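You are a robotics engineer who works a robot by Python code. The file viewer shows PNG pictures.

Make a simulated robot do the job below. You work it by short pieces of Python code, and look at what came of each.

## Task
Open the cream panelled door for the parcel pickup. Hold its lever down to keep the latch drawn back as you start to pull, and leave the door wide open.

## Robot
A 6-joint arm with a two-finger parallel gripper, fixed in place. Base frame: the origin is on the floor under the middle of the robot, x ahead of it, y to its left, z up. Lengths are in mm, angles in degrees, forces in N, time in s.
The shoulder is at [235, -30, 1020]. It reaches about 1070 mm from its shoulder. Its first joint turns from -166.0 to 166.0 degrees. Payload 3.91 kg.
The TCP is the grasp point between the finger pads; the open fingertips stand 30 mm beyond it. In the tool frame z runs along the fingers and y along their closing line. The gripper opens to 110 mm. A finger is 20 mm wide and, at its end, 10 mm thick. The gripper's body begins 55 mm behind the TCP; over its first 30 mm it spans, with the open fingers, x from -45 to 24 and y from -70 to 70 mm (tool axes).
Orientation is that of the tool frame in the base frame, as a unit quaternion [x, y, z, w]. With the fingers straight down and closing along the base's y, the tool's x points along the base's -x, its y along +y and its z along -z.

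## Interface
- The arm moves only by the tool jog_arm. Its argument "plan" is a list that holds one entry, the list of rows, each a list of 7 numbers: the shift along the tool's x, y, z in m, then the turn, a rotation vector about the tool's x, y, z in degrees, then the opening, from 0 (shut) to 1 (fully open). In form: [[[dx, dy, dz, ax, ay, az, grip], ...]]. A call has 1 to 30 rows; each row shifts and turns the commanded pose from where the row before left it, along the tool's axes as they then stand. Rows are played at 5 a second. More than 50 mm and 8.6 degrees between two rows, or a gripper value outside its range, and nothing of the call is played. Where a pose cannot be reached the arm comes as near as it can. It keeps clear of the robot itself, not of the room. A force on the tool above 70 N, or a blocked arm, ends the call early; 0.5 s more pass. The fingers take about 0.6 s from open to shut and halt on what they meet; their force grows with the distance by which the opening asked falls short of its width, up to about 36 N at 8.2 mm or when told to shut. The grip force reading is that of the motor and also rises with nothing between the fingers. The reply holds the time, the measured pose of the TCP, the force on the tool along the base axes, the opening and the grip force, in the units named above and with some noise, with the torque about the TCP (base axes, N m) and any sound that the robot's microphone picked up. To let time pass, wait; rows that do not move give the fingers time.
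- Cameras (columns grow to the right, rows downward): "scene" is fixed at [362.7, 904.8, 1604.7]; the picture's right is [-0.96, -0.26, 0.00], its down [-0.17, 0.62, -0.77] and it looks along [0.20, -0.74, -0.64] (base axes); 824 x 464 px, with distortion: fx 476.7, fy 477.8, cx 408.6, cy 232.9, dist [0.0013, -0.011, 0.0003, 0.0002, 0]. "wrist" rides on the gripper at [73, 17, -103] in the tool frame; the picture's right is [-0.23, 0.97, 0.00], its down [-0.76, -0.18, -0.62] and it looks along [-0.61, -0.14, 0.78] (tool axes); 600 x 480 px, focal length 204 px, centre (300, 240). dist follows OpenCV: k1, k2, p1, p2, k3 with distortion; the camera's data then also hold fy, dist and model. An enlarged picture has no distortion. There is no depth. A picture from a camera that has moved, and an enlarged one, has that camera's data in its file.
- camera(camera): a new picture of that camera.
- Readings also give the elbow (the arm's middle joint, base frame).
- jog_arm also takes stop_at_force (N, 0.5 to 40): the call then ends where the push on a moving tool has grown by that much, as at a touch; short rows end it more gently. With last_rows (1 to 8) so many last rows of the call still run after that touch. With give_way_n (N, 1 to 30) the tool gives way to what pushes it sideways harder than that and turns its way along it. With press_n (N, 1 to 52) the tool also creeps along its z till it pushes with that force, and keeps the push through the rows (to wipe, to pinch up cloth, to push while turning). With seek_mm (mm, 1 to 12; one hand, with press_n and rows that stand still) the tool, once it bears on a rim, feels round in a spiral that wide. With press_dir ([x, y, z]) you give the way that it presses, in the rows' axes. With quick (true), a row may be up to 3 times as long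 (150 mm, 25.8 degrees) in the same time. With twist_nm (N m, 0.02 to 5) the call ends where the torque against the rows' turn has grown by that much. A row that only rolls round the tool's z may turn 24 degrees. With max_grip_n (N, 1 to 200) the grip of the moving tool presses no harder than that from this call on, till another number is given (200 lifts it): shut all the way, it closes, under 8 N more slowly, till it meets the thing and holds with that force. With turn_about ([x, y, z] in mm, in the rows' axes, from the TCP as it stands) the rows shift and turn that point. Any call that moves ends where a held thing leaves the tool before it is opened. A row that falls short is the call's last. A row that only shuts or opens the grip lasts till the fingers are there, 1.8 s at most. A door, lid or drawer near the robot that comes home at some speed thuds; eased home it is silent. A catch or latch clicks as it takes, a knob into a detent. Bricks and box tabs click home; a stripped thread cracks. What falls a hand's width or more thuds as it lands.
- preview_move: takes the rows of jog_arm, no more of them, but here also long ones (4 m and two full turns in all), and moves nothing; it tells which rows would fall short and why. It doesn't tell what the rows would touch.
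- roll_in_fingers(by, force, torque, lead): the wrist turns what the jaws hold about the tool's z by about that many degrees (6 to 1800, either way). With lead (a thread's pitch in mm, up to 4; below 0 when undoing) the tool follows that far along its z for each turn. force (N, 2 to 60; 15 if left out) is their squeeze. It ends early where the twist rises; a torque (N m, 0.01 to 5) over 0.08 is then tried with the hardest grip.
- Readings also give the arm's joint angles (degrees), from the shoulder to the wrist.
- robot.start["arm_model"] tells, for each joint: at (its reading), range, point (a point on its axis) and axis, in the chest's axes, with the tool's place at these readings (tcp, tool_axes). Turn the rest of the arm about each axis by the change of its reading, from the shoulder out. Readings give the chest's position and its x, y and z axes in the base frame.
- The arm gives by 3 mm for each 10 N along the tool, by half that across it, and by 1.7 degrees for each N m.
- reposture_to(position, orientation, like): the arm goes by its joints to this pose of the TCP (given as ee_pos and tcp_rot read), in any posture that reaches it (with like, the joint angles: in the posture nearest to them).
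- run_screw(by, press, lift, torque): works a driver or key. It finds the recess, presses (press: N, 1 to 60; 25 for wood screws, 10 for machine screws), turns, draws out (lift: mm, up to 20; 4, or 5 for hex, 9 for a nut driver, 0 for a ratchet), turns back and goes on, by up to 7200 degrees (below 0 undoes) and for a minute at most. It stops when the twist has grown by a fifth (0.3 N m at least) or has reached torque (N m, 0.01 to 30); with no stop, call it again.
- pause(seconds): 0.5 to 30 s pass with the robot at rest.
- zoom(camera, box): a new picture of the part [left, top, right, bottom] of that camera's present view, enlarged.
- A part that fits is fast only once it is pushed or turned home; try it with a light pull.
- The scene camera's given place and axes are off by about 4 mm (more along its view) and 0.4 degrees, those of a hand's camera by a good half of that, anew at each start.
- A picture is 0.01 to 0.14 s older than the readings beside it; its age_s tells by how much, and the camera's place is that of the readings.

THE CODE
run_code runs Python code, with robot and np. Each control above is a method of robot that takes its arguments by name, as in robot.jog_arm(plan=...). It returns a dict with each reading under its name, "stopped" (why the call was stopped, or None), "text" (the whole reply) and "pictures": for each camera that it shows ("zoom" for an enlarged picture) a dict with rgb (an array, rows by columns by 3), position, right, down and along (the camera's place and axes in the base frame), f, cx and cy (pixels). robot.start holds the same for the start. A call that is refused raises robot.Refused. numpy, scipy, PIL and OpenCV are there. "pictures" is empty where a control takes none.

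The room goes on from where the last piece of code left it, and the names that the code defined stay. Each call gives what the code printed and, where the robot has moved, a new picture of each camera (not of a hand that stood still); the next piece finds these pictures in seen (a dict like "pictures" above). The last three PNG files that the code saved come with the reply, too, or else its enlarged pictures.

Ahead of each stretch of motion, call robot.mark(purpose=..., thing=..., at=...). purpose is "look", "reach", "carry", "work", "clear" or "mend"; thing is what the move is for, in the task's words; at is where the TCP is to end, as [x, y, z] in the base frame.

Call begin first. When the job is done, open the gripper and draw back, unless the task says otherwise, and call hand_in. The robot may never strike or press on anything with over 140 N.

Request:
begin()

```text
The code runs in /workdir/runs/start0.
clock: 0.0
ee_pos: [548.9, -75.8, 1147.4]
tcp_rot: [0.0, 1.0, 0.001, 0.0]
contact_force: [0.3, -1.0, 0.1]
moment: [-0.01, 0.01, 0.0]
gripper_width: 110.0
gripper_force: 0.0
joint angles: [8.5, -19.7, 0.0, 126.8, 0.0, 72.9, -8.5]
elbow: [128.1, -17.7, 1438.9]
chest position: [234.5, -0.9, 1019.4]
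chest axes: [[1.0, 0.0, -0.0001], [0.0, 1.0, 0.0], [0.0001, 0.0, 1.0]]
at 0 s; pictures: scene, wrist
```

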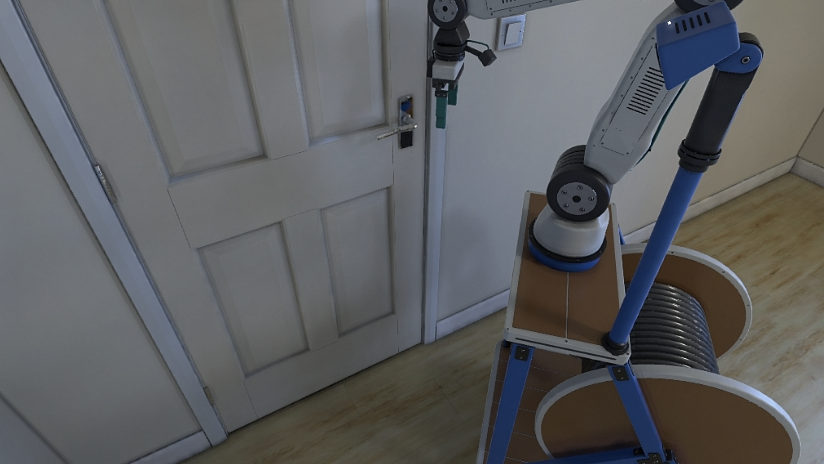

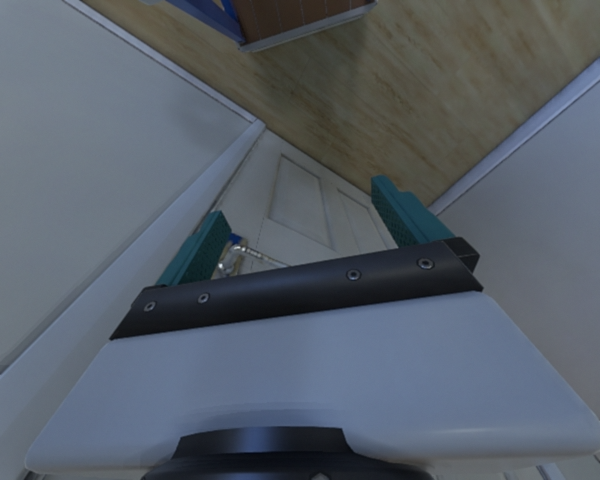

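```python
import json
from PIL import Image
s=robot.start
print(s.keys())
for k,v in s.items():
    if k!='pictures': print(k,v)
for k,p in s['pictures'].items():
    print(k,{a:b for a,b in p.items() if a!='rgb'})
z1=robot.zoom(camera='scene',box=[360,80,460,160])
Image.fromarray(z1['pictures']['zoom']['rgb']).save('z1.png')
print({a:b for a,b in z1['pictures']['zoom'].items() if a!='rgb'}, z1['pictures']['zoom']['rgb'].shape)
z2=robot.zoom(camera='wrist',box=[200,200,320,296])
Image.fromarray(z2['pictures']['zoom']['rgb']).save('z2.png')
print({a:b for a,b in z2['pictures']['zoom'].items() if a!='rgb'}, z2['pictures']['zoom']['rgb'].shape)
Image.fromarray(s['pictures']['scene']['rgb']).resize((1648,928),Image.LANCZOS).save('s.png')
```

```text
dict_keys(['stopped', 'text', 'clock', 'ee_pos', 'tcp_rot', 'contact_force', 'moment', 'gripper_width', 'gripper_force', 'joint angles', 'elbow', 'chest position', 'chest axes', 'pictures', 'arm_model'])
stopped None
text clock: 0.0
ee_pos: [548.9, -75.8, 1147.4]
tcp_rot: [0.0, 1.0, 0.001, 0.0]
contact_force: [0.3, -1.0, 0.1]
moment: [-0.01, 0.01, 0.0]
gripper_width: 110.0
gripper_force: 0.0
joint angles: [8.5, -19.7, 0.0, 126.8, 0.0, 72.9, -8.5]
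elbow: [128.1, -17.7, 1438.9]
chest position: [234.5, -0.9, 1019.4]
chest axes: [[1.0, 0.0, -0.0001], [0.0, 1.0, 0.0], [0.0001, 0.0, 1.0]]
clock 0.0
ee_pos [548.9, -75.8, 1147.4]
tcp_rot [0.0, 1.0, 0.001, 0.0]
contact_force [0.3, -1.0, 0.1]
moment [-0.01, 0.01, 0.0]
gripper_width 110.0
gripper_force 0.0
joint angles [8.5, -19.7, 0.0, 126.8, 0.0, 72.9, -8.5]
elbow [128.1, -17.7, 1438.9]
chest position [234.5, -0.9, 1019.4]
chest axes [[1.0, 0.0, -0.0001], [0.0, 1.0, 0.0], [0.0001, 0.0, 1.0]]
arm_model {'at': [8.47, -19.68, 0.0, 126.76, -0.05, 72.9, -8.46], 'range': [[-164.0, 164.0], [-84.0, 118.0], [0.0, 0.0], [2.0, 147.0], [-164.0, 164.0], [-115.0, 115.0], [-172.0, 172.0]], 'point': [[-0.1, -30.0, -149.9], [-0.1, -30.0, 0.1], [-43.1, -23.6, 121.6], [-104.8, -14.4, 418.9], [37.3, -35.6, 418.1], [313.8, -76.8, 332.2], [313.8, -76.8, 262.2]], 'axis': [[0.0001, 0.0, -1.0], [0.1474, 0.9891, 0.0], [0.0, 0.0, 0.0], [0.1474, 0.9891, 0.0], [0.9455, -0.1409, -0.2936], [0.1471, 0.9891, -0.0008], [0.0003, -0.0009, -1.0]], 'slides': [False, False, False, False, False, False, False], 'tcp': [313.8, -76.9, 127.2], 'tool_axes': [[-1.0, 0.0, -0.0003], [0.0, 1.0, -0.0009], [0.0003, -0.0009, -1.0]]}
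scene {'position': array([ 362.7,  904.8, 1604.7]), 'right': array([-0.965 , -0.2621,  0.    ]), 'down': array([-0.1672,  0.6155, -0.7702]), 'along': array([ 0.2019, -0.7433, -0.6378]), 'f': 476.7, 'cx': 408.6, 'cy': 232.9, 'fy': 477.8, 'dist': array([ 0.0013, -0.011 ,  0.0003,  0.0002,  0.    ]), 'model': 'radial', 'age_s': 0.019}
wrist {'position': array([ 476.3,  -60.3, 1248.9]), 'right': array([ 0.2275,  0.9737, -0.    ]), 'down': array([ 0.7615, -0.1779,  0.6231]), 'along': array([ 0.6068, -0.1418, -0.7821]), 'f': 203.8, 'cx': 300.0, 'cy': 240.0, 'age_s': 0.026}
{'position': array([ 362.7,  904.8, 1604.7]), 'right': array([-0.965 , -0.2621,  0.    ]), 'down': array([-0.1672,  0.6155, -0.7702]), 'along': array([ 0.2019, -0.7433, -0.6378]), 'f': 2745.3, 'cx': 403.9, 'cy': 878.8, 'age_s': 0.019} (460, 824, 3)
{'position': array([ 476.3,  -60.3, 1248.9]), 'right': array([ 0.2275,  0.9737, -0.    ]), 'down': array([ 0.7615, -0.1779,  0.6231]), 'along': array([ 0.6068, -0.1418, -0.7821]), 'f': 1019.0, 'cx': 500.0, 'cy': 200.0, 'age_s': 0.026} (480, 600, 3)
at 0 s; pictures: z1.png, z2.png, s.png
```

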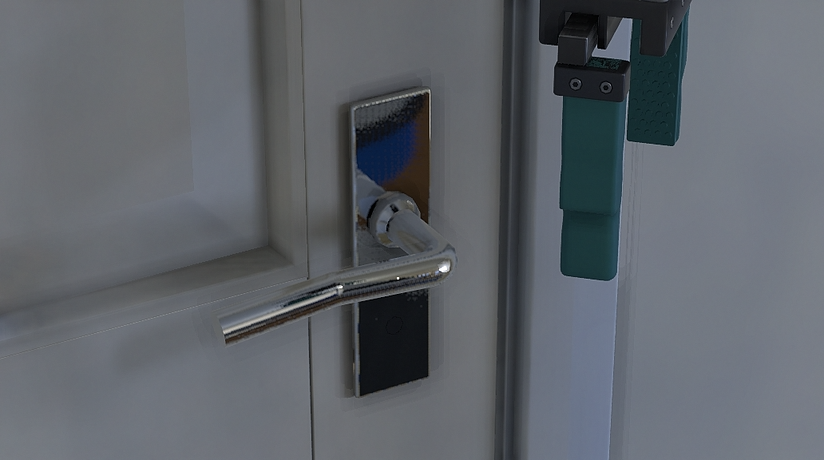

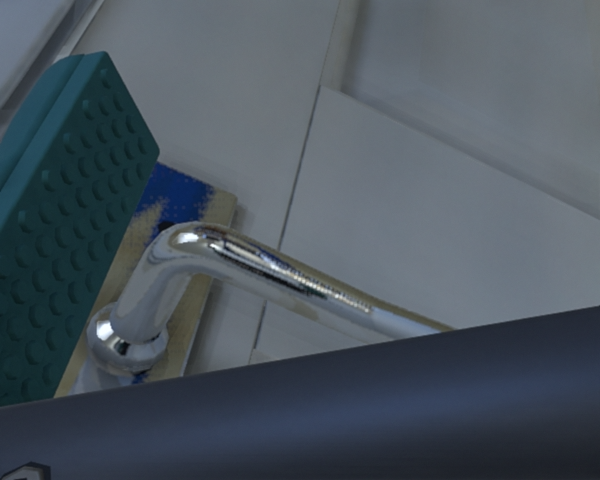

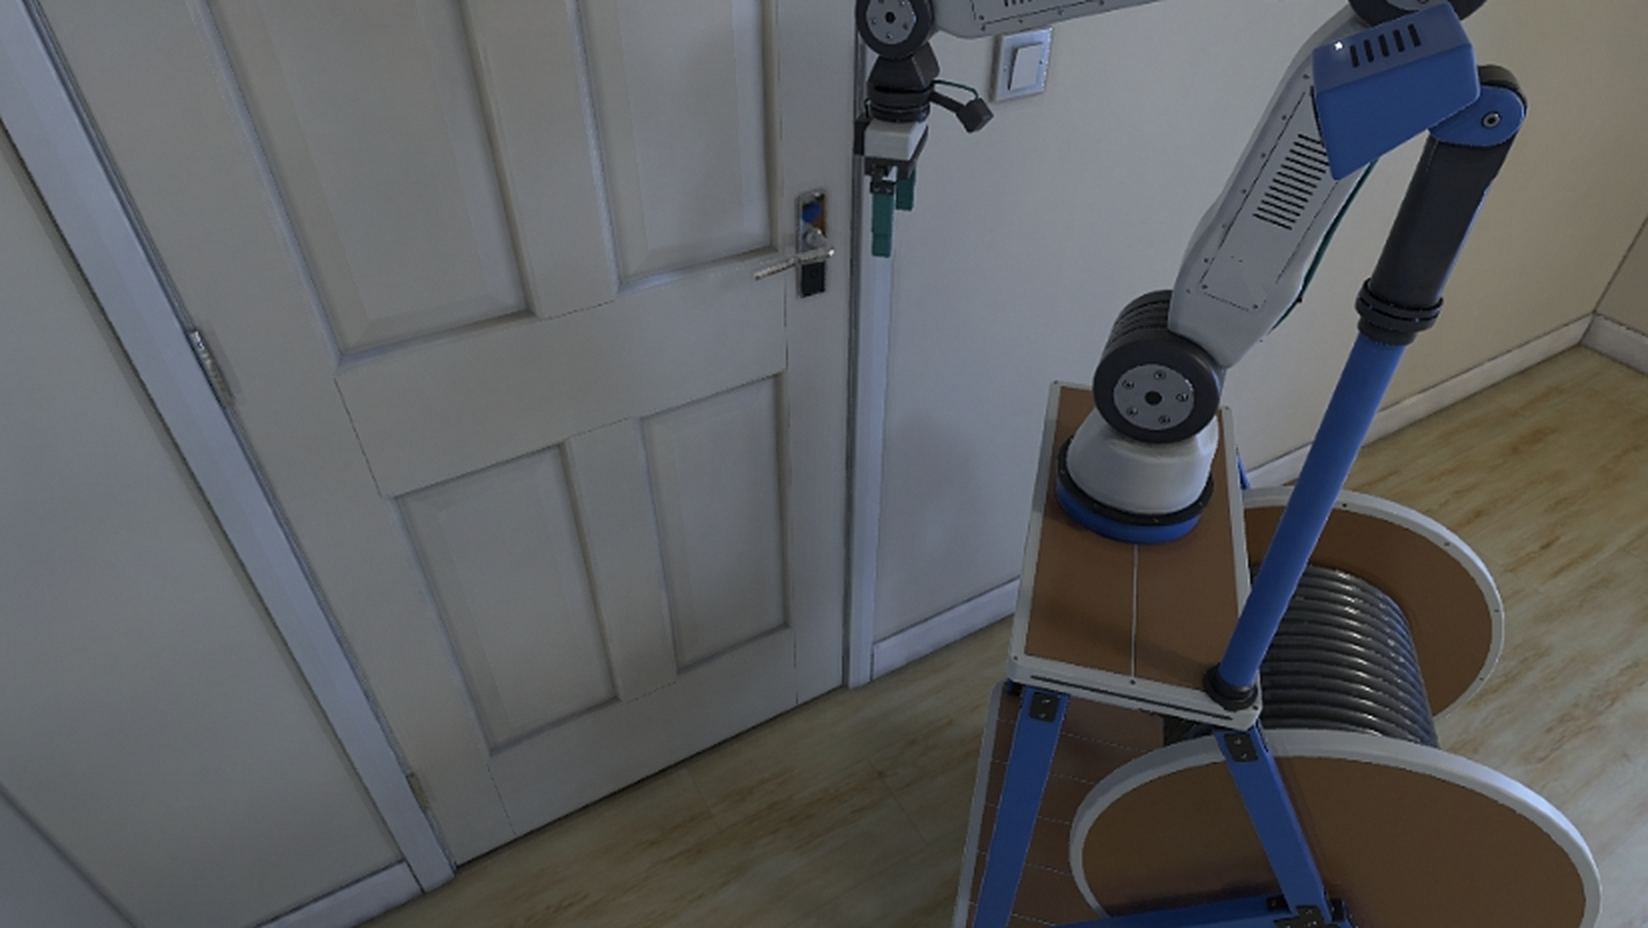

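```python
Z={}
def zoom(name,cam,box):
    z=robot.zoom(camera=cam,box=box)['pictures']['zoom']; Z[name]=z
    Image.fromarray(z['rgb']).save(name+'.png'); print(name,z['rgb'].shape,z['f'],z['cx'],z['cy'])
    return z
Z['z1']=z1['pictures']['zoom'];Z['z2']=z2['pictures']['zoom']
zoom('h1','scene',[160,374,300,464])
zoom('h2','scene',[50,140,170,220])
zoom('b2','scene',[360,300,500,380])
```

```text
h1 (460, 824, 3) 2427.8 1323.0 -716.8
h2 (460, 824, 3) 2731.3 2127.2 533.7
b2 (460, 824, 3) 2745.3 288.9 -385.4
at 0 s; pictures: h1.png, h2.png, b2.png
```

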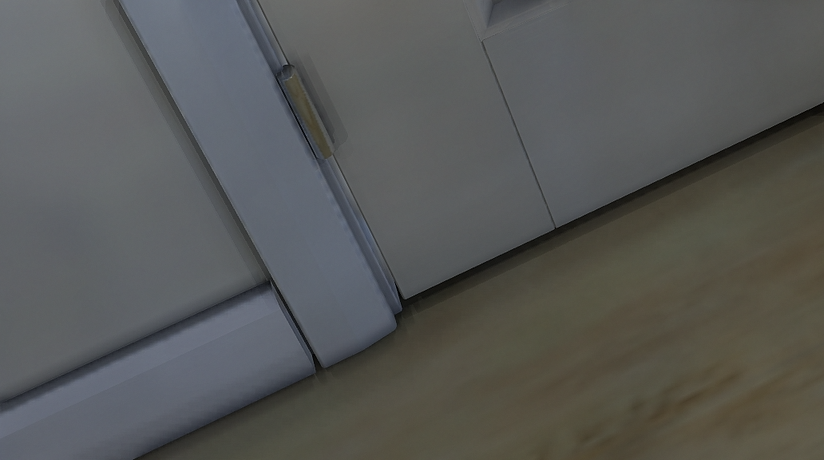

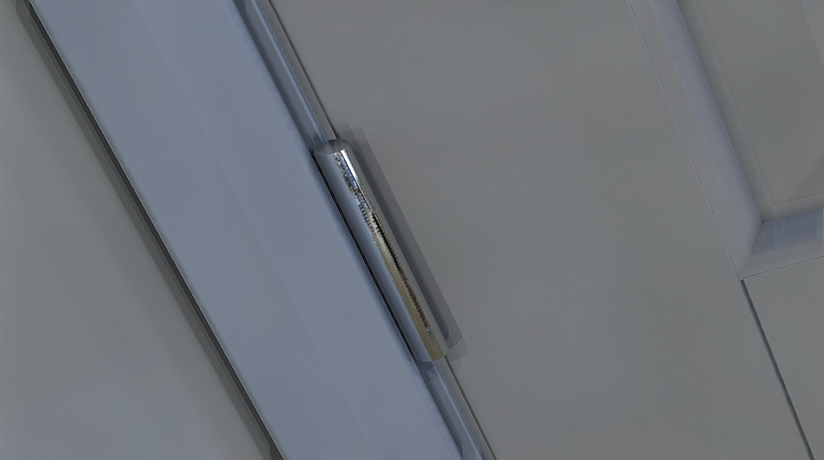

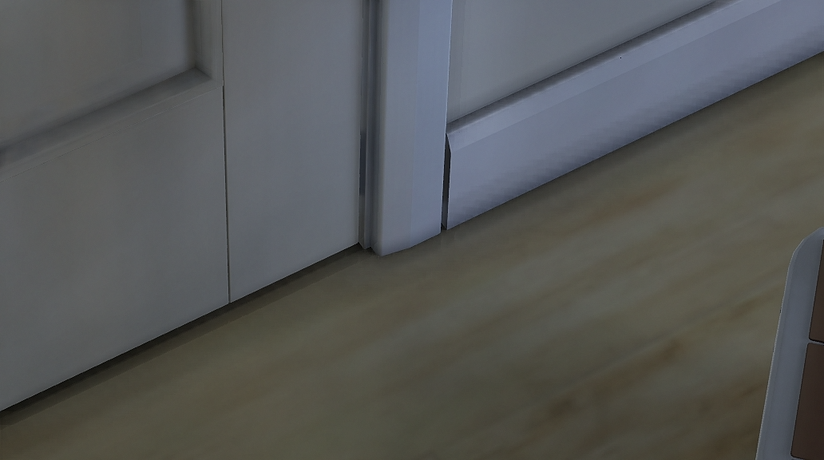

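```python
np.set_printoptions(precision=2,suppress=True)
def ray(p,u,v):
    fy=p.get('fy',p['f'])
    d=p['along']+p['right']*(u-p['cx'])/p['f']+p['down']*(v-p['cy'])/fy
    return np.array(p['position'],float),d/np.linalg.norm(d)
def onz(p,u,v,z):
    o,d=ray(p,u,v); return o+d*(z-o[2])/d[2]
def onplane(p,u,v,P,n):
    o,d=ray(p,u,v); return o+d*np.dot(P-o,n)/np.dot(d,n)
def tri(*obs):
    A=np.zeros((3,3));b=np.zeros(3);R=[]
    for p,u,v in obs:
        o,d=ray(p,u,v);M=np.eye(3)-np.outer(d,d);A+=M;b+=M@o;R.append((o,M))
    x=np.linalg.solve(A,b);return x,[round(float(np.linalg.norm(M@(x-o))),1) for o,M in R]
def proj(p,X):
    d=np.array(X)-p['position'];zz=d@p['along']
    return np.array([p['cx']+p['f']*(d@p['right'])/zz,p['cy']+p.get('fy',p['f'])*(d@p['down'])/zz])
A=onz(Z['h1'],404,299,8);B=onz(Z['b2'],358,243,8)
print(A,B,np.linalg.norm(A-B))
print('skirting',onz(Z['h1'],315,373,0),onz(Z['h1'],138,459,0),onz(Z['b2'],448,230,0),onz(Z['b2'],823,52,0))
u=(B-A)/np.linalg.norm(B-A); n=np.array([u[1],-u[0],0]); 
print(u,n,np.degrees(np.arctan2(u[1],u[0])))
print('rose',tri((Z['z1'],394,217),(Z['z2'],127,338)))
print('bend',tri((Z['z1'],443,263),(Z['z2'],190,245)))
print('plate bottom hinge side',tri((Z['z1'],358,396),(Z['z2'],238,197)))
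print('kink',tri((Z['z1'],340,290),(Z['z2'],375,318)))
print('panel corner',tri((s['pictures']['scene'],392,186),(Z['z2'],321,87)))
for nm,uu,vv in [('h1',288,72),('h1',326,155),('h2',331,147),('h2',430,355)]:
    print(nm,onplane(Z[nm],uu,vv,A+n*6,n))
for uu,vv in [(353,104),(430,88),(358,396),(429,377),(394,217)]:
    print(onplane(Z['z1'],uu,vv,A+n*5,n))
```

```text
[1189.65  261.9     8.  ] [ 635.99 -289.66    8.  ] 781.5121529717266
skirting [1223.36  320.39    0.  ] [1302.42  401.11    0.  ] [ 577.52 -323.83    0.  ] [ 336.37 -564.25    0.  ]
[-0.71 -0.71  0.  ] [-0.71  0.71  0.  ] -135.10958879911314
rose (array([ 673.55, -224.36, 1030.73]), [1.0, 1.0])
bend (array([ 641.88, -189.63, 1029.83]), [0.2, 0.2])
plate bottom hinge side (array([ 689.65, -213.49,  941.87]), [0.4, 0.4])
kink (array([ 677.4 , -145.32, 1034.14]), [0.5, 0.5])
panel corner (array([ 717.33, -207.74,  818.89]), [2.3, 2.3])
h1 [1187.35  268.08  294.56]
h1 [1188.1   268.82  202.25]
h2 [1190.67  271.38 1095.75]
h2 [1191.17  271.88 1005.73]
[ 693.48 -225.32 1083.8 ]
[ 665.02 -253.68 1082.7 ]
[ 692.94 -225.86  934.24]
[ 664.68 -254.02  933.58]
[ 678.53 -240.22 1023.49]
at 0 s; pictures: none, as the robot has not moved
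```

```python
sc=s['pictures']['scene'];wr=s['pictures']['wrist']
H0=np.array([1189.,270,0]); d0=np.array([-.7071,-.7071,0]); n0=np.array([-.7071,.7071,0])
def dc(X,H=None):
    H=H0 if H is None else H
    return np.array([(X-H)@d0,(X-H)@n0,X[2]])
for nm,uu,vv in [('end',224,331),('mid',280,311),('kink',340,290),('m2',400,275),('bend',443,263),('neck',420,236),('rose',394,217)]:
    X=onz(Z['z1'],uu,vv,1030);print(nm,X,dc(X))
print('wrist cam lever')
for uu,vv in [(190,245),(250,262),(300,283),(375,318),(420,333),(127,338),(150,290)]:
    X=onz(Z['z2'],uu,vv,1030);print(X,dc(X))
print('side wall skirting (wrist)',[ (onz(wr,a,b,0),dc(onz(wr,a,b,0))) for a,b in [(432,207),(500,148),(598,58)]])
print('door bottom (wrist)',[ (onz(wr,a,b,0),dc(onz(wr,a,b,0))) for a,b in [(268,128),(365,192),(255,114),(120,27)]])
for zz in (830,850,870):
    print('stand top',zz,[onz(sc,a,b,zz) for a,b in [(527,191),(505,334),(628,358),(616,343)]])
print('stand front',tri((sc,500,342),(wr,377,3)))
from scipy.spatial.transform import Rotation as Rot, Slerp
from scipy.optimize import least_squares
am=s['arm_model'];C0=np.array(s['chest position'])
def fk(q):
    R=np.eye(3);t=np.zeros(3);pts=[]
    for i in range(7):
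        p=np.array(am['point'][i]);a=np.array(am['axis'][i])
        pts.append(R@p+t+C0)
        if np.linalg.norm(a)<.5: continue
        Ri=Rot.from_rotvec(a/np.linalg.norm(a)*np.radians(q[i]-am['at'][i])).as_matrix()
        t=t+R@(p-Ri@p);R=R@Ri
    return R@np.array(am['tcp'])+t+C0, R@np.array(am['tool_axes']).T, pts
def ik(p,R,q0):
    idx=[0,1,3,4,5,6]
    def f(x):
        q=np.zeros(7);q[idx]=x;P,RR,_=fk(q)
        return np.r_[P-p,200*Rot.from_matrix(RR.T@R).as_rotvec()]
    r=least_squares(f,np.array(q0,float)[idx]);q=np.zeros(7);q[idx]=r.x
    return q,np.linalg.norm(r.fun)
print(fk(s['joint angles']))
zoom('st','wrist',[120,0,420,140]);zoom('sw','wrist',[330,30,600,280]);zoom('lf','scene',[0,330,240,464]);
```

```text
end [ 717.05 -102.99 1030.  ] [ 597.46   69.97 1030.  ]
mid [ 699.03 -126.62 1030.  ] [ 626.91   66.01 1030.  ]
kink [ 679.13 -152.17 1030.  ] [ 659.04   62.01 1030.  ]
m2 [ 657.22 -172.82 1030.  ] [ 689.14   62.9  1030.  ]
bend [ 641.58 -189.02 1030.  ] [ 711.66   62.51 1030.  ]
neck [ 658.42 -211.98 1030.  ] [ 715.98   34.37 1030.  ]
rose [ 674.99 -227.4  1030.  ] [ 715.17   11.74 1030.  ]
wrist cam lever
[ 642.01 -189.65 1030.  ] [ 711.79   61.76 1030.  ]
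[ 652.   -175.46 1030.  ] [ 694.7    64.73 1030.  ]
[ 663.12 -164.28 1030.  ] [ 678.93   64.77 1030.  ]
[ 681.98 -147.2  1030.  ] [ 653.52   63.51 1030.  ]
[ 691.31 -135.73 1030.  ] [ 638.8    65.03 1030.  ]
[ 672.9  -224.17 1030.  ] [ 714.36   15.5  1030.  ]
[ 655.71 -208.41 1030.  ] [ 715.37   38.8  1030.  ]
side wall skirting (wrist) [(array([1368.56,  671.88,    0.  ]), array([-411.14,  157.2 ,    0.  ])), (array([1047.44,  989.73,    0.  ]), array([-408.82,  609.02,    0.  ])), (array([ 718.34, 1284.03,    0.  ]), array([-384.22, 1049.83,    0.  ]))]
door bottom (wrist) [(array([ 645.77, -279.  ,    0.  ]), array([772.32,  -4.08,   0.  ])), (array([1148.59,  222.93,    0.  ]), array([61.86, -4.71,  0.  ])), (array([ 568.06, -324.36,    0.  ]), array([859.34,  18.8 ,   0.  ])), (array([ 136.47, -771.18,    0.  ]), array([1480.46,    8.02,    0.  ]))]
stand top 830 [array([ 331.29, -266.74,  830.  ]), array([335.01, 260.42, 830.  ]), array([ 98.75, 256.24, 830.  ]), array([118.99, 224.91, 830.  ])]
stand top 850 [array([ 332.1, -236.5,  850. ]), array([335.72, 277.05, 850.  ]), array([105.56, 272.98, 850.  ]), array([125.28, 242.46, 850.  ])]
stand top 870 [array([ 332.91, -206.25,  870.  ]), array([336.44, 293.69, 870.  ]), array([112.38, 289.72, 870.  ]), array([131.57, 260.01, 870.  ])]
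stand front (array([366.15, 118.83, 619.02]), [29.5, 29.5])
(array([ 548.06,  -77.76, 1146.42]), array([[-1.,  0.,  0.],
       [ 0.,  1., -0.],
       [-0., -0., -1.]]), [array([234.4, -30.9, 869.5]), array([ 234.4,  -30.9, 1019.5]), array([ 191.36,  -24.47, 1140.98]), array([ 129.56,  -15.22, 1438.26]), array([ 271.65,  -36.5 , 1437.41]), array([ 548.1 ,  -77.84, 1351.42]), array([ 548.09,  -77.78, 1281.42])])
st (480, 600, 3) 407.6 360.0 480.0
sw (480, 600, 3) 391.3 24.0 403.2
lf (460, 824, 3) 1610.0 1393.4 -326.5
at 0 s; pictures: st.png, sw.png, lf.png
```

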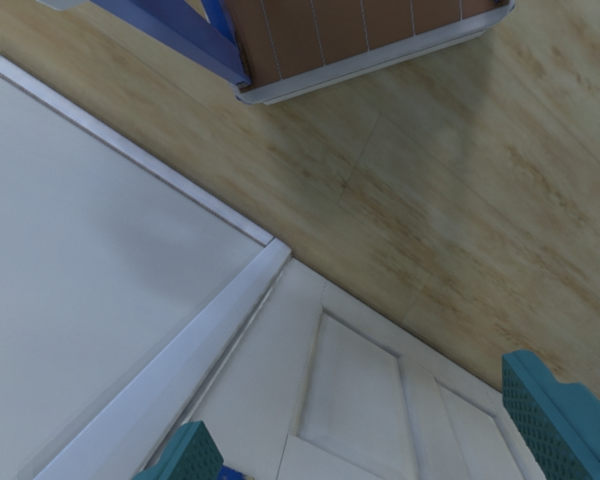

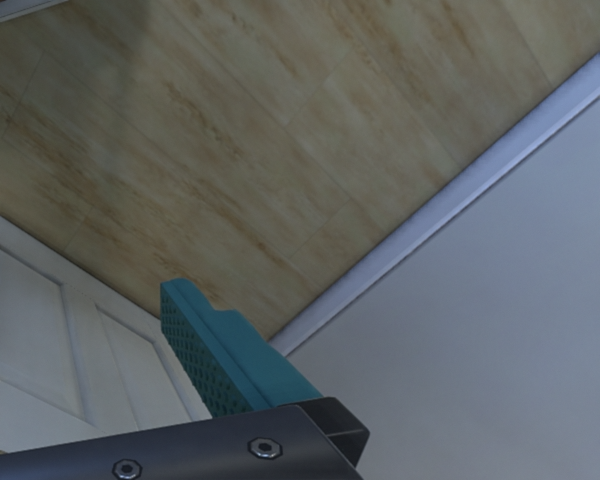

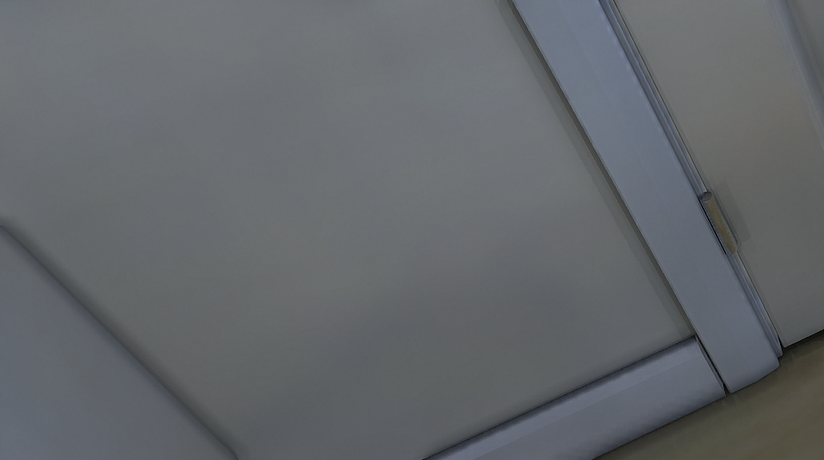

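```python
for zz in (0,100,200,300,400,500):
    print(zz,onz(Z['st'],243,100,zz),onz(Z['st'],513,10,zz))
UP=np.array([0,0,1.])
def Rz(deg): return Rot.from_euler('z',deg,degrees=True).as_matrix()
def door_axes(th):
    R=Rz(-th); return R@d0,R@n0
def D(sv,nv,zv,th=0):
    d,n=door_axes(th); return H0+sv*d+nv*n+UP*zv
PIV=dict(s=715.,z=1030.)
def lever_pose(th,phi,sg=637.,ng=65.,zg=1030.,pitch=35.,back=0.):
    z=-n0*np.cos(np.radians(pitch))-UP*np.sin(np.radians(pitch)); x=d0.copy(); y=np.cross(z,x)
    R=np.c_[x,y,z]; p=D(sg,ng,zg)-back*z
    c=D(PIV['s'],0,PIV['z']); Q=Rot.from_rotvec(n0*np.radians(phi)).as_matrix()
    p=c+Q@(p-c);R=Q@R
    W=Rz(-th); return H0+W@(p-H0),W@R
def body_pts(q,w=50):
    P,R,pts=fk(q);L={}
    t=np.linspace(0,1,25)[:,None]
    L['upper']=(pts[1]+t*(pts[3]-pts[1]),60);L['fore']=(pts[3]+t*(pts[5]-pts[3]),52)
    L['wrist']=(pts[5]+t*(P-100*R[:,2]-pts[5]),48)
    g=np.array([[a,b,c] for a in(-45,-10,24) for b in np.linspace(-70,70,7) for c in(-55,-85,-115)])
    L['body']=(P+g@R.T,0);L['cam']=(P+np.array([[73,17,-103]])@R.T,28)
    f=np.array([[a,sg*b,c] for a in(-10,10) for sg in(-1,1) for b in(w/2,w/2+10) for c in(30,10,-10,-30,-50)])
    L['fing']=(P+f@R.T,0);return L
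def boxd(X,lo,hi):
    e=np.maximum(lo-X,X-hi);return np.linalg.norm(np.maximum(e,0),axis=1)+np.minimum(e.max(1),0)
FACE=3.;THK=42.;WID=780.
def clear(q,th,w=50):
    d,n=door_axes(th);out={}
    for k,(X,r) in body_pts(q,w).items():
        Y=np.c_[(X-H0)@d,(X-H0)@n,X[:,2]]
        out[k]=round(float(boxd(Y,np.array([0,FACE-THK,0]),np.array([WID,FACE,2000])).min()-r))
    return out
q=np.array(s['joint angles'])
for th,phi,back in [(0,0,75),(0,0,0),(0,20,0),(0,45,0),(5,45,0),(10,20,0),(14,0,0),(20,0,0),(25,0,0),(30,0,0),(33,0,0),(30,0,50)]:
    p,R=lever_pose(th,phi,back=back);q,e=ik(p,R,q);print(th,phi,back,p,q,round(e,2),clear(q,th))
```

```text
0 [ 321.96 -294.36    0.  ] [321.59 296.6    0.  ]
100 [ 334.32 -275.62  100.  ] [333.98 268.03 100.  ]
200 [ 346.68 -256.88  200.  ] [346.37 239.45 200.  ]
300 [ 359.04 -238.13  300.  ] [358.76 210.87 300.  ]
400 [ 371.39 -219.39  400.  ] [371.14 182.29 400.  ]
500 [ 383.75 -200.65  500.  ] [383.53 153.72 500.  ]
0 0 75 [ 649.17  -91.02 1073.02] [-11.22 -11.37   0.   143.64 -80.15  43.71  27.1 ] 0.0 {'upper': 412, 'fore': 239, 'wrist': 157, 'body': 128, 'cam': 190, 'fing': 79}
0 0 0 [ 692.62 -134.46 1030.  ] [ -2.58  -1.29   0.   141.28 -95.13  37.38  38.57] 0.0 {'upper': 386, 'fore': 178, 'wrist': 96, 'body': 67, 'cam': 128, 'fing': 17}
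0 20 0 [ 689.29 -137.79 1003.32] [ -6.33   6.09   0.   138.99 -88.91  49.66  23.23] 0.0 {'upper': 347, 'fore': 178, 'wrist': 96, 'body': 67, 'cam': 128, 'fing': 17}
0 45 0 [ 676.46 -150.62  974.85] [ -8.62  15.53   0.   137.56 -87.36  64.29   9.68] 0.0 {'upper': 307, 'fore': 178, 'wrist': 96, 'body': 67, 'cam': 128, 'fing': 17}
5 45 0 [ 641.75 -104.34  974.85] [-16.67  14.87   0.   138.66 -76.23  70.02  11.05] 0.0 {'upper': 261, 'fore': 178, 'wrist': 96, 'body': 67, 'cam': 128, 'fing': 17}
10 20 0 [ 626.07  -44.82 1003.32] [-24.09   5.3    0.   140.02 -68.14  65.05  27.2 ] 0.0 {'upper': 238, 'fore': 178, 'wrist': 96, 'body': 67, 'cam': 128, 'fing': 17}
14 0 0 [ 609.51   -2.36 1030.  ] [-30.87  -1.74   0.   141.76 -65.86  63.84  44.29] 0.0 {'upper': 224, 'fore': 178, 'wrist': 96, 'body': 67, 'cam': 128, 'fing': 17}
20 0 0 [ 584.22   59.7  1030.  ] [-41.05   2.33   0.   137.13 -55.31  73.22  49.26] 0.0 {'upper': 152, 'fore': 130, 'wrist': 96, 'body': 67, 'cam': 128, 'fing': 17}
25 0 0 [ 568.19  113.21 1030.  ] [-47.53   6.89   0.   131.46 -47.56  79.8   53.21] 0.0 {'upper': 101, 'fore': 86, 'wrist': 96, 'body': 67, 'cam': 128, 'fing': 17}
30 0 0 [ 556.89  167.92 1030.  ] [-52.3   12.09   0.   124.46 -40.8   85.7   56.72] 0.0 {'upper': 61, 'fore': 44, 'wrist': 96, 'body': 67, 'cam': 128, 'fing': 17}
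33 0 0 [ 552.41  201.14 1030.  ] [-54.46  15.42   0.   119.68 -37.19  89.08  58.61] 0.0 {'upper': 43, 'fore': 21, 'wrist': 96, 'body': 67, 'cam': 128, 'fing': 17}
30 0 50 [ 546.29  207.48 1058.68] [-56.17  12.43   0.   119.12 -38.08  91.32  55.69] 0.0 {'upper': 67, 'fore': 58, 'wrist': 137, 'body': 108, 'cam': 169, 'fing': 58}
at 0 s; pictures: none, as the robot has not moved
```

```python
def pose_of(r): return np.array(r['ee_pos'],float),Rot.from_quat(r['tcp_rot']).as_matrix()
def rows_from(cur,poses,grips):
    p,R=cur;rows=[]
    if np.isscalar(grips): grips=[grips]*len(poses)
    for (p2,R2),g in zip(poses,grips):
        rows.append([*(R.T@(p2-p)/1000),*np.degrees(Rot.from_matrix(R.T@R2).as_rotvec()),float(g)]);p,R=p2,R2
    rows=[[float(x) for x in r] for r in rows]
    a=np.array(rows);print('rows',len(rows),'max step',np.linalg.norm(a[:,:3],axis=1).max()*1000,np.linalg.norm(a[:,3:6],axis=1).max())
    return rows
def ss(t): t=np.clip(t,0,1);return t*t*(3-2*t)
def interp(a,b,t):
    return a[0]+(b[0]-a[0])*t, a[1]@Rot.from_rotvec(Rot.from_matrix(a[1].T@b[1]).as_rotvec()*t).as_matrix()
def show(r):
    print({k:r[k] for k in ('stopped','clock','ee_pos','tcp_rot','contact_force','moment','gripper_width','gripper_force','joint angles') if k in r})
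cur=pose_of(s)
tgt=lever_pose(0,0,back=70)
N=14;poses=[interp(cur,tgt,ss((i+1)/N)) for i in range(N)]
gr=[1+(0.45-1)*ss((i+1)/N) for i in range(N)]
q=np.array(s['joint angles'])
for (p,R),g in zip(poses,gr):
    q,e=ik(p,R,q);print(p,q,round(e,1),min(clear(q,0,g*110).values()))
rows=rows_from(cur,poses,gr)
print(robot.preview_move(plan=[rows])['text'])
```

```text
[ 550.4   -76.06 1146.27] [  7.76 -19.6    0.   126.75  -0.62  72.46  -8.18] 0.0 123
[ 554.61  -76.8  1143.12] [  6.52 -19.49   0.   127.13  -2.74  70.83  -7.95] 0.0 121
[ 561.08  -77.94 1138.28] [  4.67 -19.31   0.   127.79  -6.11  68.35  -7.48] 0.0 119
[ 569.35  -79.39 1132.09] [  2.41 -19.05   0.   128.77 -10.64  65.2   -6.61] 0.0 117
[ 578.98  -81.08 1124.88] [ -0.06 -18.67   0.   130.09 -16.28  61.59  -5.19] 0.0 115
[ 589.51  -82.93 1117.  ] [ -2.54 -18.15   0.   131.71 -22.99  57.76  -3.07] 0.0 113
[ 600.49  -84.86 1108.78] [ -4.84 -17.46   0.   133.59 -30.71  53.96  -0.1 ] 0.0 105
[ 611.46  -86.79 1100.55] [ -6.81 -16.57   0.   135.61 -39.32  50.45   3.78] 0.0 97
[ 621.99  -88.63 1092.67] [ -8.35 -15.48   0.   137.65 -48.59  47.5    8.51] 0.0 91
[ 631.62  -90.32 1085.47] [ -9.43 -14.26   0.   139.55 -58.04  45.31  13.78] 0.0 85
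[ 639.89  -91.78 1079.27] [-10.09 -12.99   0.   141.19 -66.91  43.96  19.04] 0.0 81
[ 646.36  -92.91 1074.43] [-10.43 -11.86   0.   142.46 -74.29  43.33  23.56] 0.0 78
[ 650.57  -93.65 1071.28] [-10.55 -11.04   0.   143.27 -79.27  43.16  26.66] 0.0 76
[ 652.07  -93.92 1070.15] [-10.58 -10.73   0.   143.55 -81.08  43.15  27.79] 0.0 75
rows 14 max step 13.850091445146596 7.4508276605368495
every row is in reach
at 0 s; pictures: scene, wrist
```

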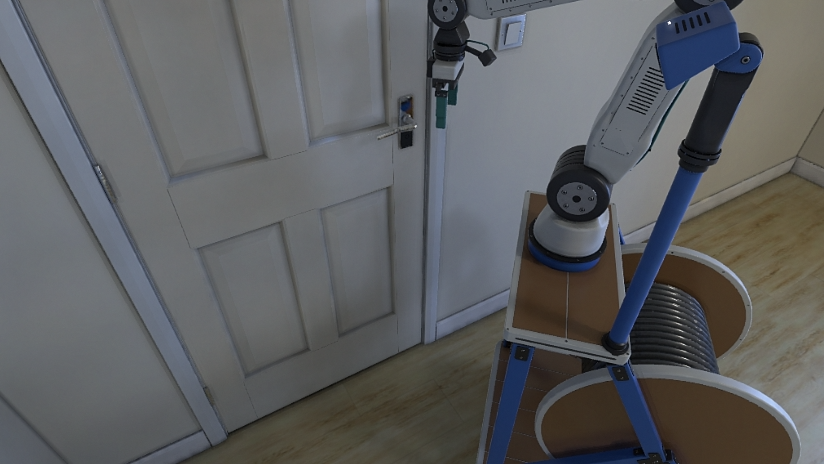

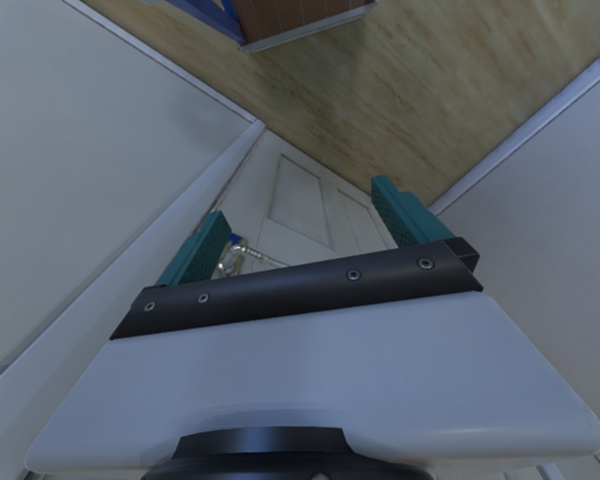

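```python
robot.mark(purpose='reach',thing='door lever',at=[float(x) for x in lever_pose(0,0)[0]])
r=robot.jog_arm(plan=[rows]);show(r);cur=tgt
print(pose_of(r)[0]-cur[0],np.degrees(Rot.from_matrix(cur[1].T@pose_of(r)[1]).as_rotvec()))
w=robot.camera(camera='wrist')['pictures']['wrist']
for X in (D(715,62,1030),D(715,12,1030),D(597,70,1030),D(637,65,1030)): print(proj(w,X))
zoom('w1','wrist',[220,100,420,260]);zoom('s1','scene',[360,80,460,160]);
```

```text
{'stopped': None, 'clock': 3.2, 'ee_pos': [652.6, -95.2, 1068.9], 'tcp_rot': [-0.34, 0.818, -0.429, 0.176], 'contact_force': [-0.3, 0.0, 0.1], 'moment': [0.02, 0.01, 0.01], 'gripper_width': 49.9, 'gripper_force': 0.1, 'joint angles': [-10.3, -10.6, 0.0, 143.7, -81.9, 43.2, 28.2]}
[ 0.53 -1.28 -1.25] [ 0.26  0.1  -0.19]
[272.57  75.56]
[245.48  85.75]
[312.76 223.86]
[300.99 185.23]
w1 (480, 600, 3) 611.4 240.0 420.0
s1 (460, 824, 3) 2745.3 403.9 878.8
at 3 s; pictures: scene, wrist, w1.png, s1.png
```

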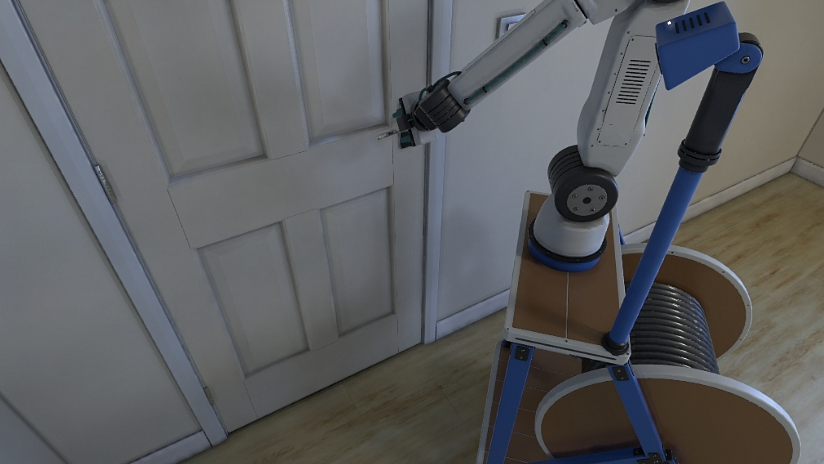

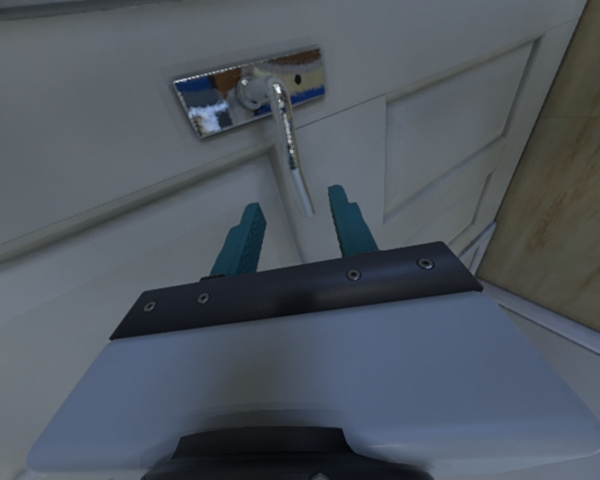

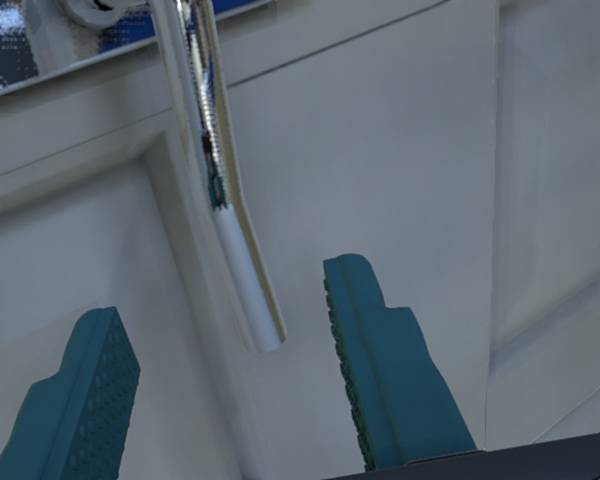

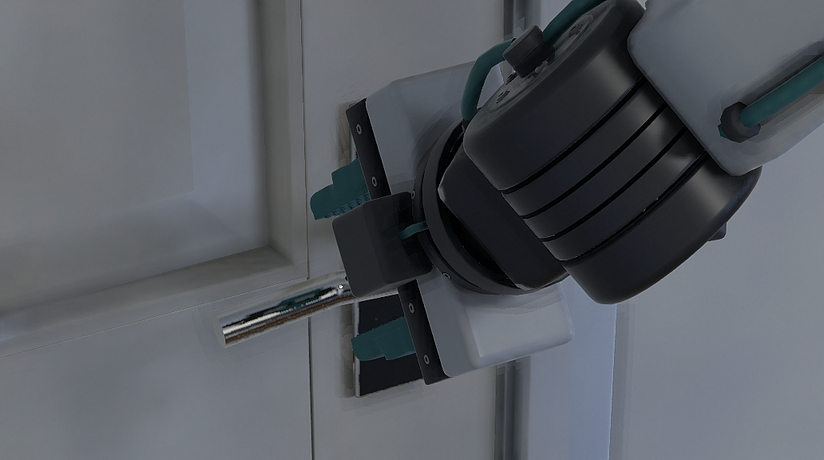

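```python
zoom('w2','wrist',[160,30,340,174]);zoom('w3','wrist',[225,55,325,135]);
```

```text
w2 (480, 600, 3) 679.4 466.7 700.0
w3 (480, 600, 3) 1222.9 450.0 1110.0
at 3 s; pictures: w2.png, w3.png
```

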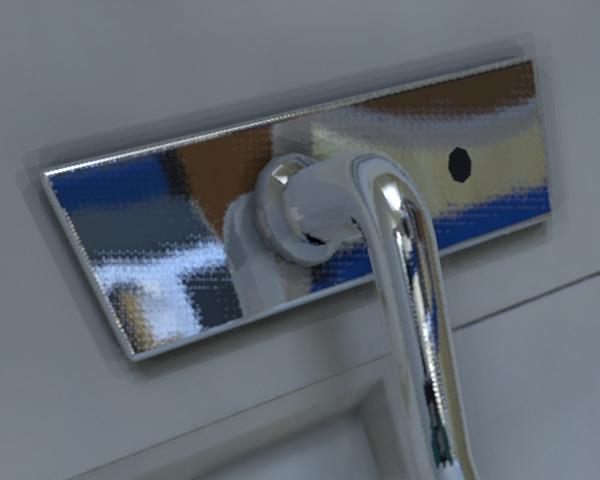

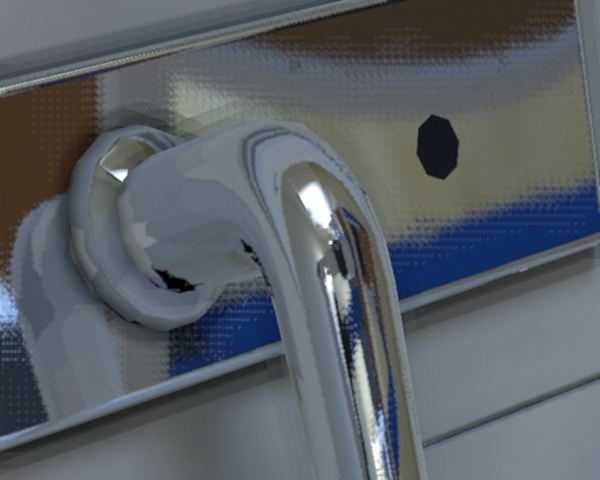

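```python
def T(nm,*o):
    X,e=tri(*o);print(nm,X,dc(X),e);return X
T('plate top latch',(Z['w2'],45,176),(Z['z1'],430,89))
T('plate top hinge',(Z['w2'],135,357),(Z['z1'],355,106))
T('plate bot latch',(Z['w2'],533,60),(Z['z1'],429,377))
T('plate bot hinge',(Z['w2'],550,213),(Z['z1'],359,396))
T('plate bot hinge w-w',(Z['w2'],550,213),(Z['z2'],236,197))
T('rose',(Z['w3'],155,225),(Z['z1'],394,217))
T('rose w-w',(Z['w3'],155,225),(Z['z2'],127,338))
T('tip',(Z['w1'],268,342),(Z['z1'],224,331))
T('kink',(Z['w1'],222,208),(Z['z1'],340,290))
T('kink w-w',(Z['w1'],222,208),(Z['z2'],375,318))
T('seam corner w-w',(seen['wrist'],385,95),(Z['z2'],321,87))
# lever axis as meeting of view planes
def plane(p,a,b):
    o,d1=ray(p,*a);_,d2=ray(p,*b);nn=np.cross(d1,d2);return o,nn/np.linalg.norm(nn)
def line_at(pls,sv):
    A=np.array([n for o,n in pls]+[d0]);b=np.array([o@n for o,n in pls]+[H0@d0+sv]);return np.linalg.lstsq(A,b,rcond=None)[0]
pl_in=[plane(Z['w1'],(183,0),(216,180)),plane(Z['z2'],(250,262),(350,304))]
for sv in (690,660): print('inner w-w',dc(line_at(pl_in,sv)))
pl_in=[plane(Z['w1'],(183,0),(216,180)),plane(Z['z1'],(420,270),(345,288))]
for sv in (690,660): print('inner w-s',dc(line_at(pl_in,sv)))
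pl_o=[plane(Z['w1'],(225,215),(268,342)),plane(Z['z1'],(330,293),(224,331))]
for sv in (650,630,600): print('outer w-s',dc(line_at(pl_o,sv)))
```

```text
plate top latch [ 661.86 -234.3  1086.81] [ 729.33   16.15 1086.81] [4.1, 4.1]
plate top hinge [ 689.33 -209.99 1086.04] [ 692.72   13.91 1086.04] [3.7, 3.7]
plate bot latch [ 659.68 -229.    950.45] [727.13  21.44 950.45] [2.7, 2.7]
plate bot hinge [ 688.35 -207.81  947.21] [691.87  16.15 947.21] [2.4, 2.4]
plate bot hinge w-w [ 686.73 -209.14  949.72] [693.95  16.35 949.72] [2.5, 2.5]
rose [ 672.2  -217.34 1032.97] [ 710.03   20.83 1032.97] [1.9, 1.9]
rose w-w [ 678.88 -226.44 1025.61] [ 711.74    9.68 1025.61] [2.2, 2.2]
tip [ 720.82 -113.32 1024.79] [ 602.1    60.   1024.79] [0.6, 0.6]
kink [ 676.52 -143.15 1035.36] [ 654.51   70.24 1035.36] [0.4, 0.4]
kink w-w [ 677.73 -144.6  1034.9 ] [ 654.69   68.35 1034.9 ] [0.7, 0.7]
seam corner w-w [ 698.51 -192.12  860.95] [673.59  20.06 860.95] [2.9, 2.9]
inner w-w [ 690.     65.54 1030.85]
inner w-w [ 660.     70.11 1035.63]
inner w-s [690.   -22.64 980.72]
inner w-s [ 660.    140.59 1075.7 ]
outer w-s [ 650.     73.83 1037.04]
outer w-s [ 630.     72.76 1034.61]
outer w-s [ 600.     71.14 1030.97]
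at 3 s; pictures: none, as the robot has not moved
```

```python
P1,R1=pose_of(r);P0,R0=pose_of(s)
for nm,P,R,wd in [('w1',P1,R1,49.9),('z2',P0,R0,110),('z1',P0,R0,110),('s1',P1,R1,49.9)]:
    print(nm,[(x,y,proj(Z[nm],P+R@np.array([x,y,30])).round(0).tolist()) for y in(-wd/2-10,-wd/2,wd/2,wd/2+10) for x in(10,-10)])
from PIL import ImageDraw
ims=[]
for nm,P,R,wd in [('w1',P1,R1,49.9),('z1',P0,R0,110),('s1',P1,R1,49.9)]:
    im=Image.fromarray(Z[nm]['rgb']);im=im.resize((im.width*2,im.height*2),Image.LANCZOS);dr=ImageDraw.Draw(im)
    for sg in(-1,1):
        c=[tuple(2*proj(Z[nm],P+R@np.array([x,sg*y,30]))) for x,y in[(10,wd/2),(10,wd/2+10),(-10,wd/2+10),(-10,wd/2),(10,wd/2)]]
        dr.line(c,fill=(255,0,0))
    im.save('o_'+nm+'.png')
```

```text
w1 [(10, -34.95, [94.0, 311.0]), (-10, -34.95, [122.0, 377.0]), (10, -24.95, [133.0, 303.0]), (-10, -24.95, [158.0, 370.0]), (10, 24.95, [339.0, 258.0]), (-10, 24.95, [349.0, 332.0]), (10, 34.95, [382.0, 249.0]), (-10, 34.95, [389.0, 324.0])]
z2 [(10, -65.0, [71.0, 66.0]), (-10, -65.0, [131.0, 170.0]), (10, -55.0, [133.0, 53.0]), (-10, -55.0, [189.0, 159.0]), (10, 55.0, [898.0, -111.0]), (-10, 55.0, [897.0, 20.0]), (10, 65.0, [976.0, -128.0]), (-10, 65.0, [968.0, 6.0])]
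z1 [(10, -65.0, [658.0, 152.0]), (-10, -65.0, [610.0, 146.0]), (10, -55.0, [653.0, 162.0]), (-10, -55.0, [605.0, 156.0]), (10, 55.0, [596.0, 284.0]), (-10, 55.0, [545.0, 278.0]), (10, 65.0, [591.0, 297.0]), (-10, 65.0, [539.0, 290.0])]
s1 [(10, -34.95, [331.0, 203.0]), (-10, -34.95, [289.0, 213.0]), (10, -24.95, [338.0, 226.0]), (-10, -24.95, [296.0, 237.0]), (10, 24.95, [371.0, 340.0]), (-10, 24.95, [330.0, 351.0]), (10, 34.95, [378.0, 362.0]), (-10, 34.95, [337.0, 374.0])]
at 3 s; pictures: o_w1.png, o_z1.png, o_s1.png
```

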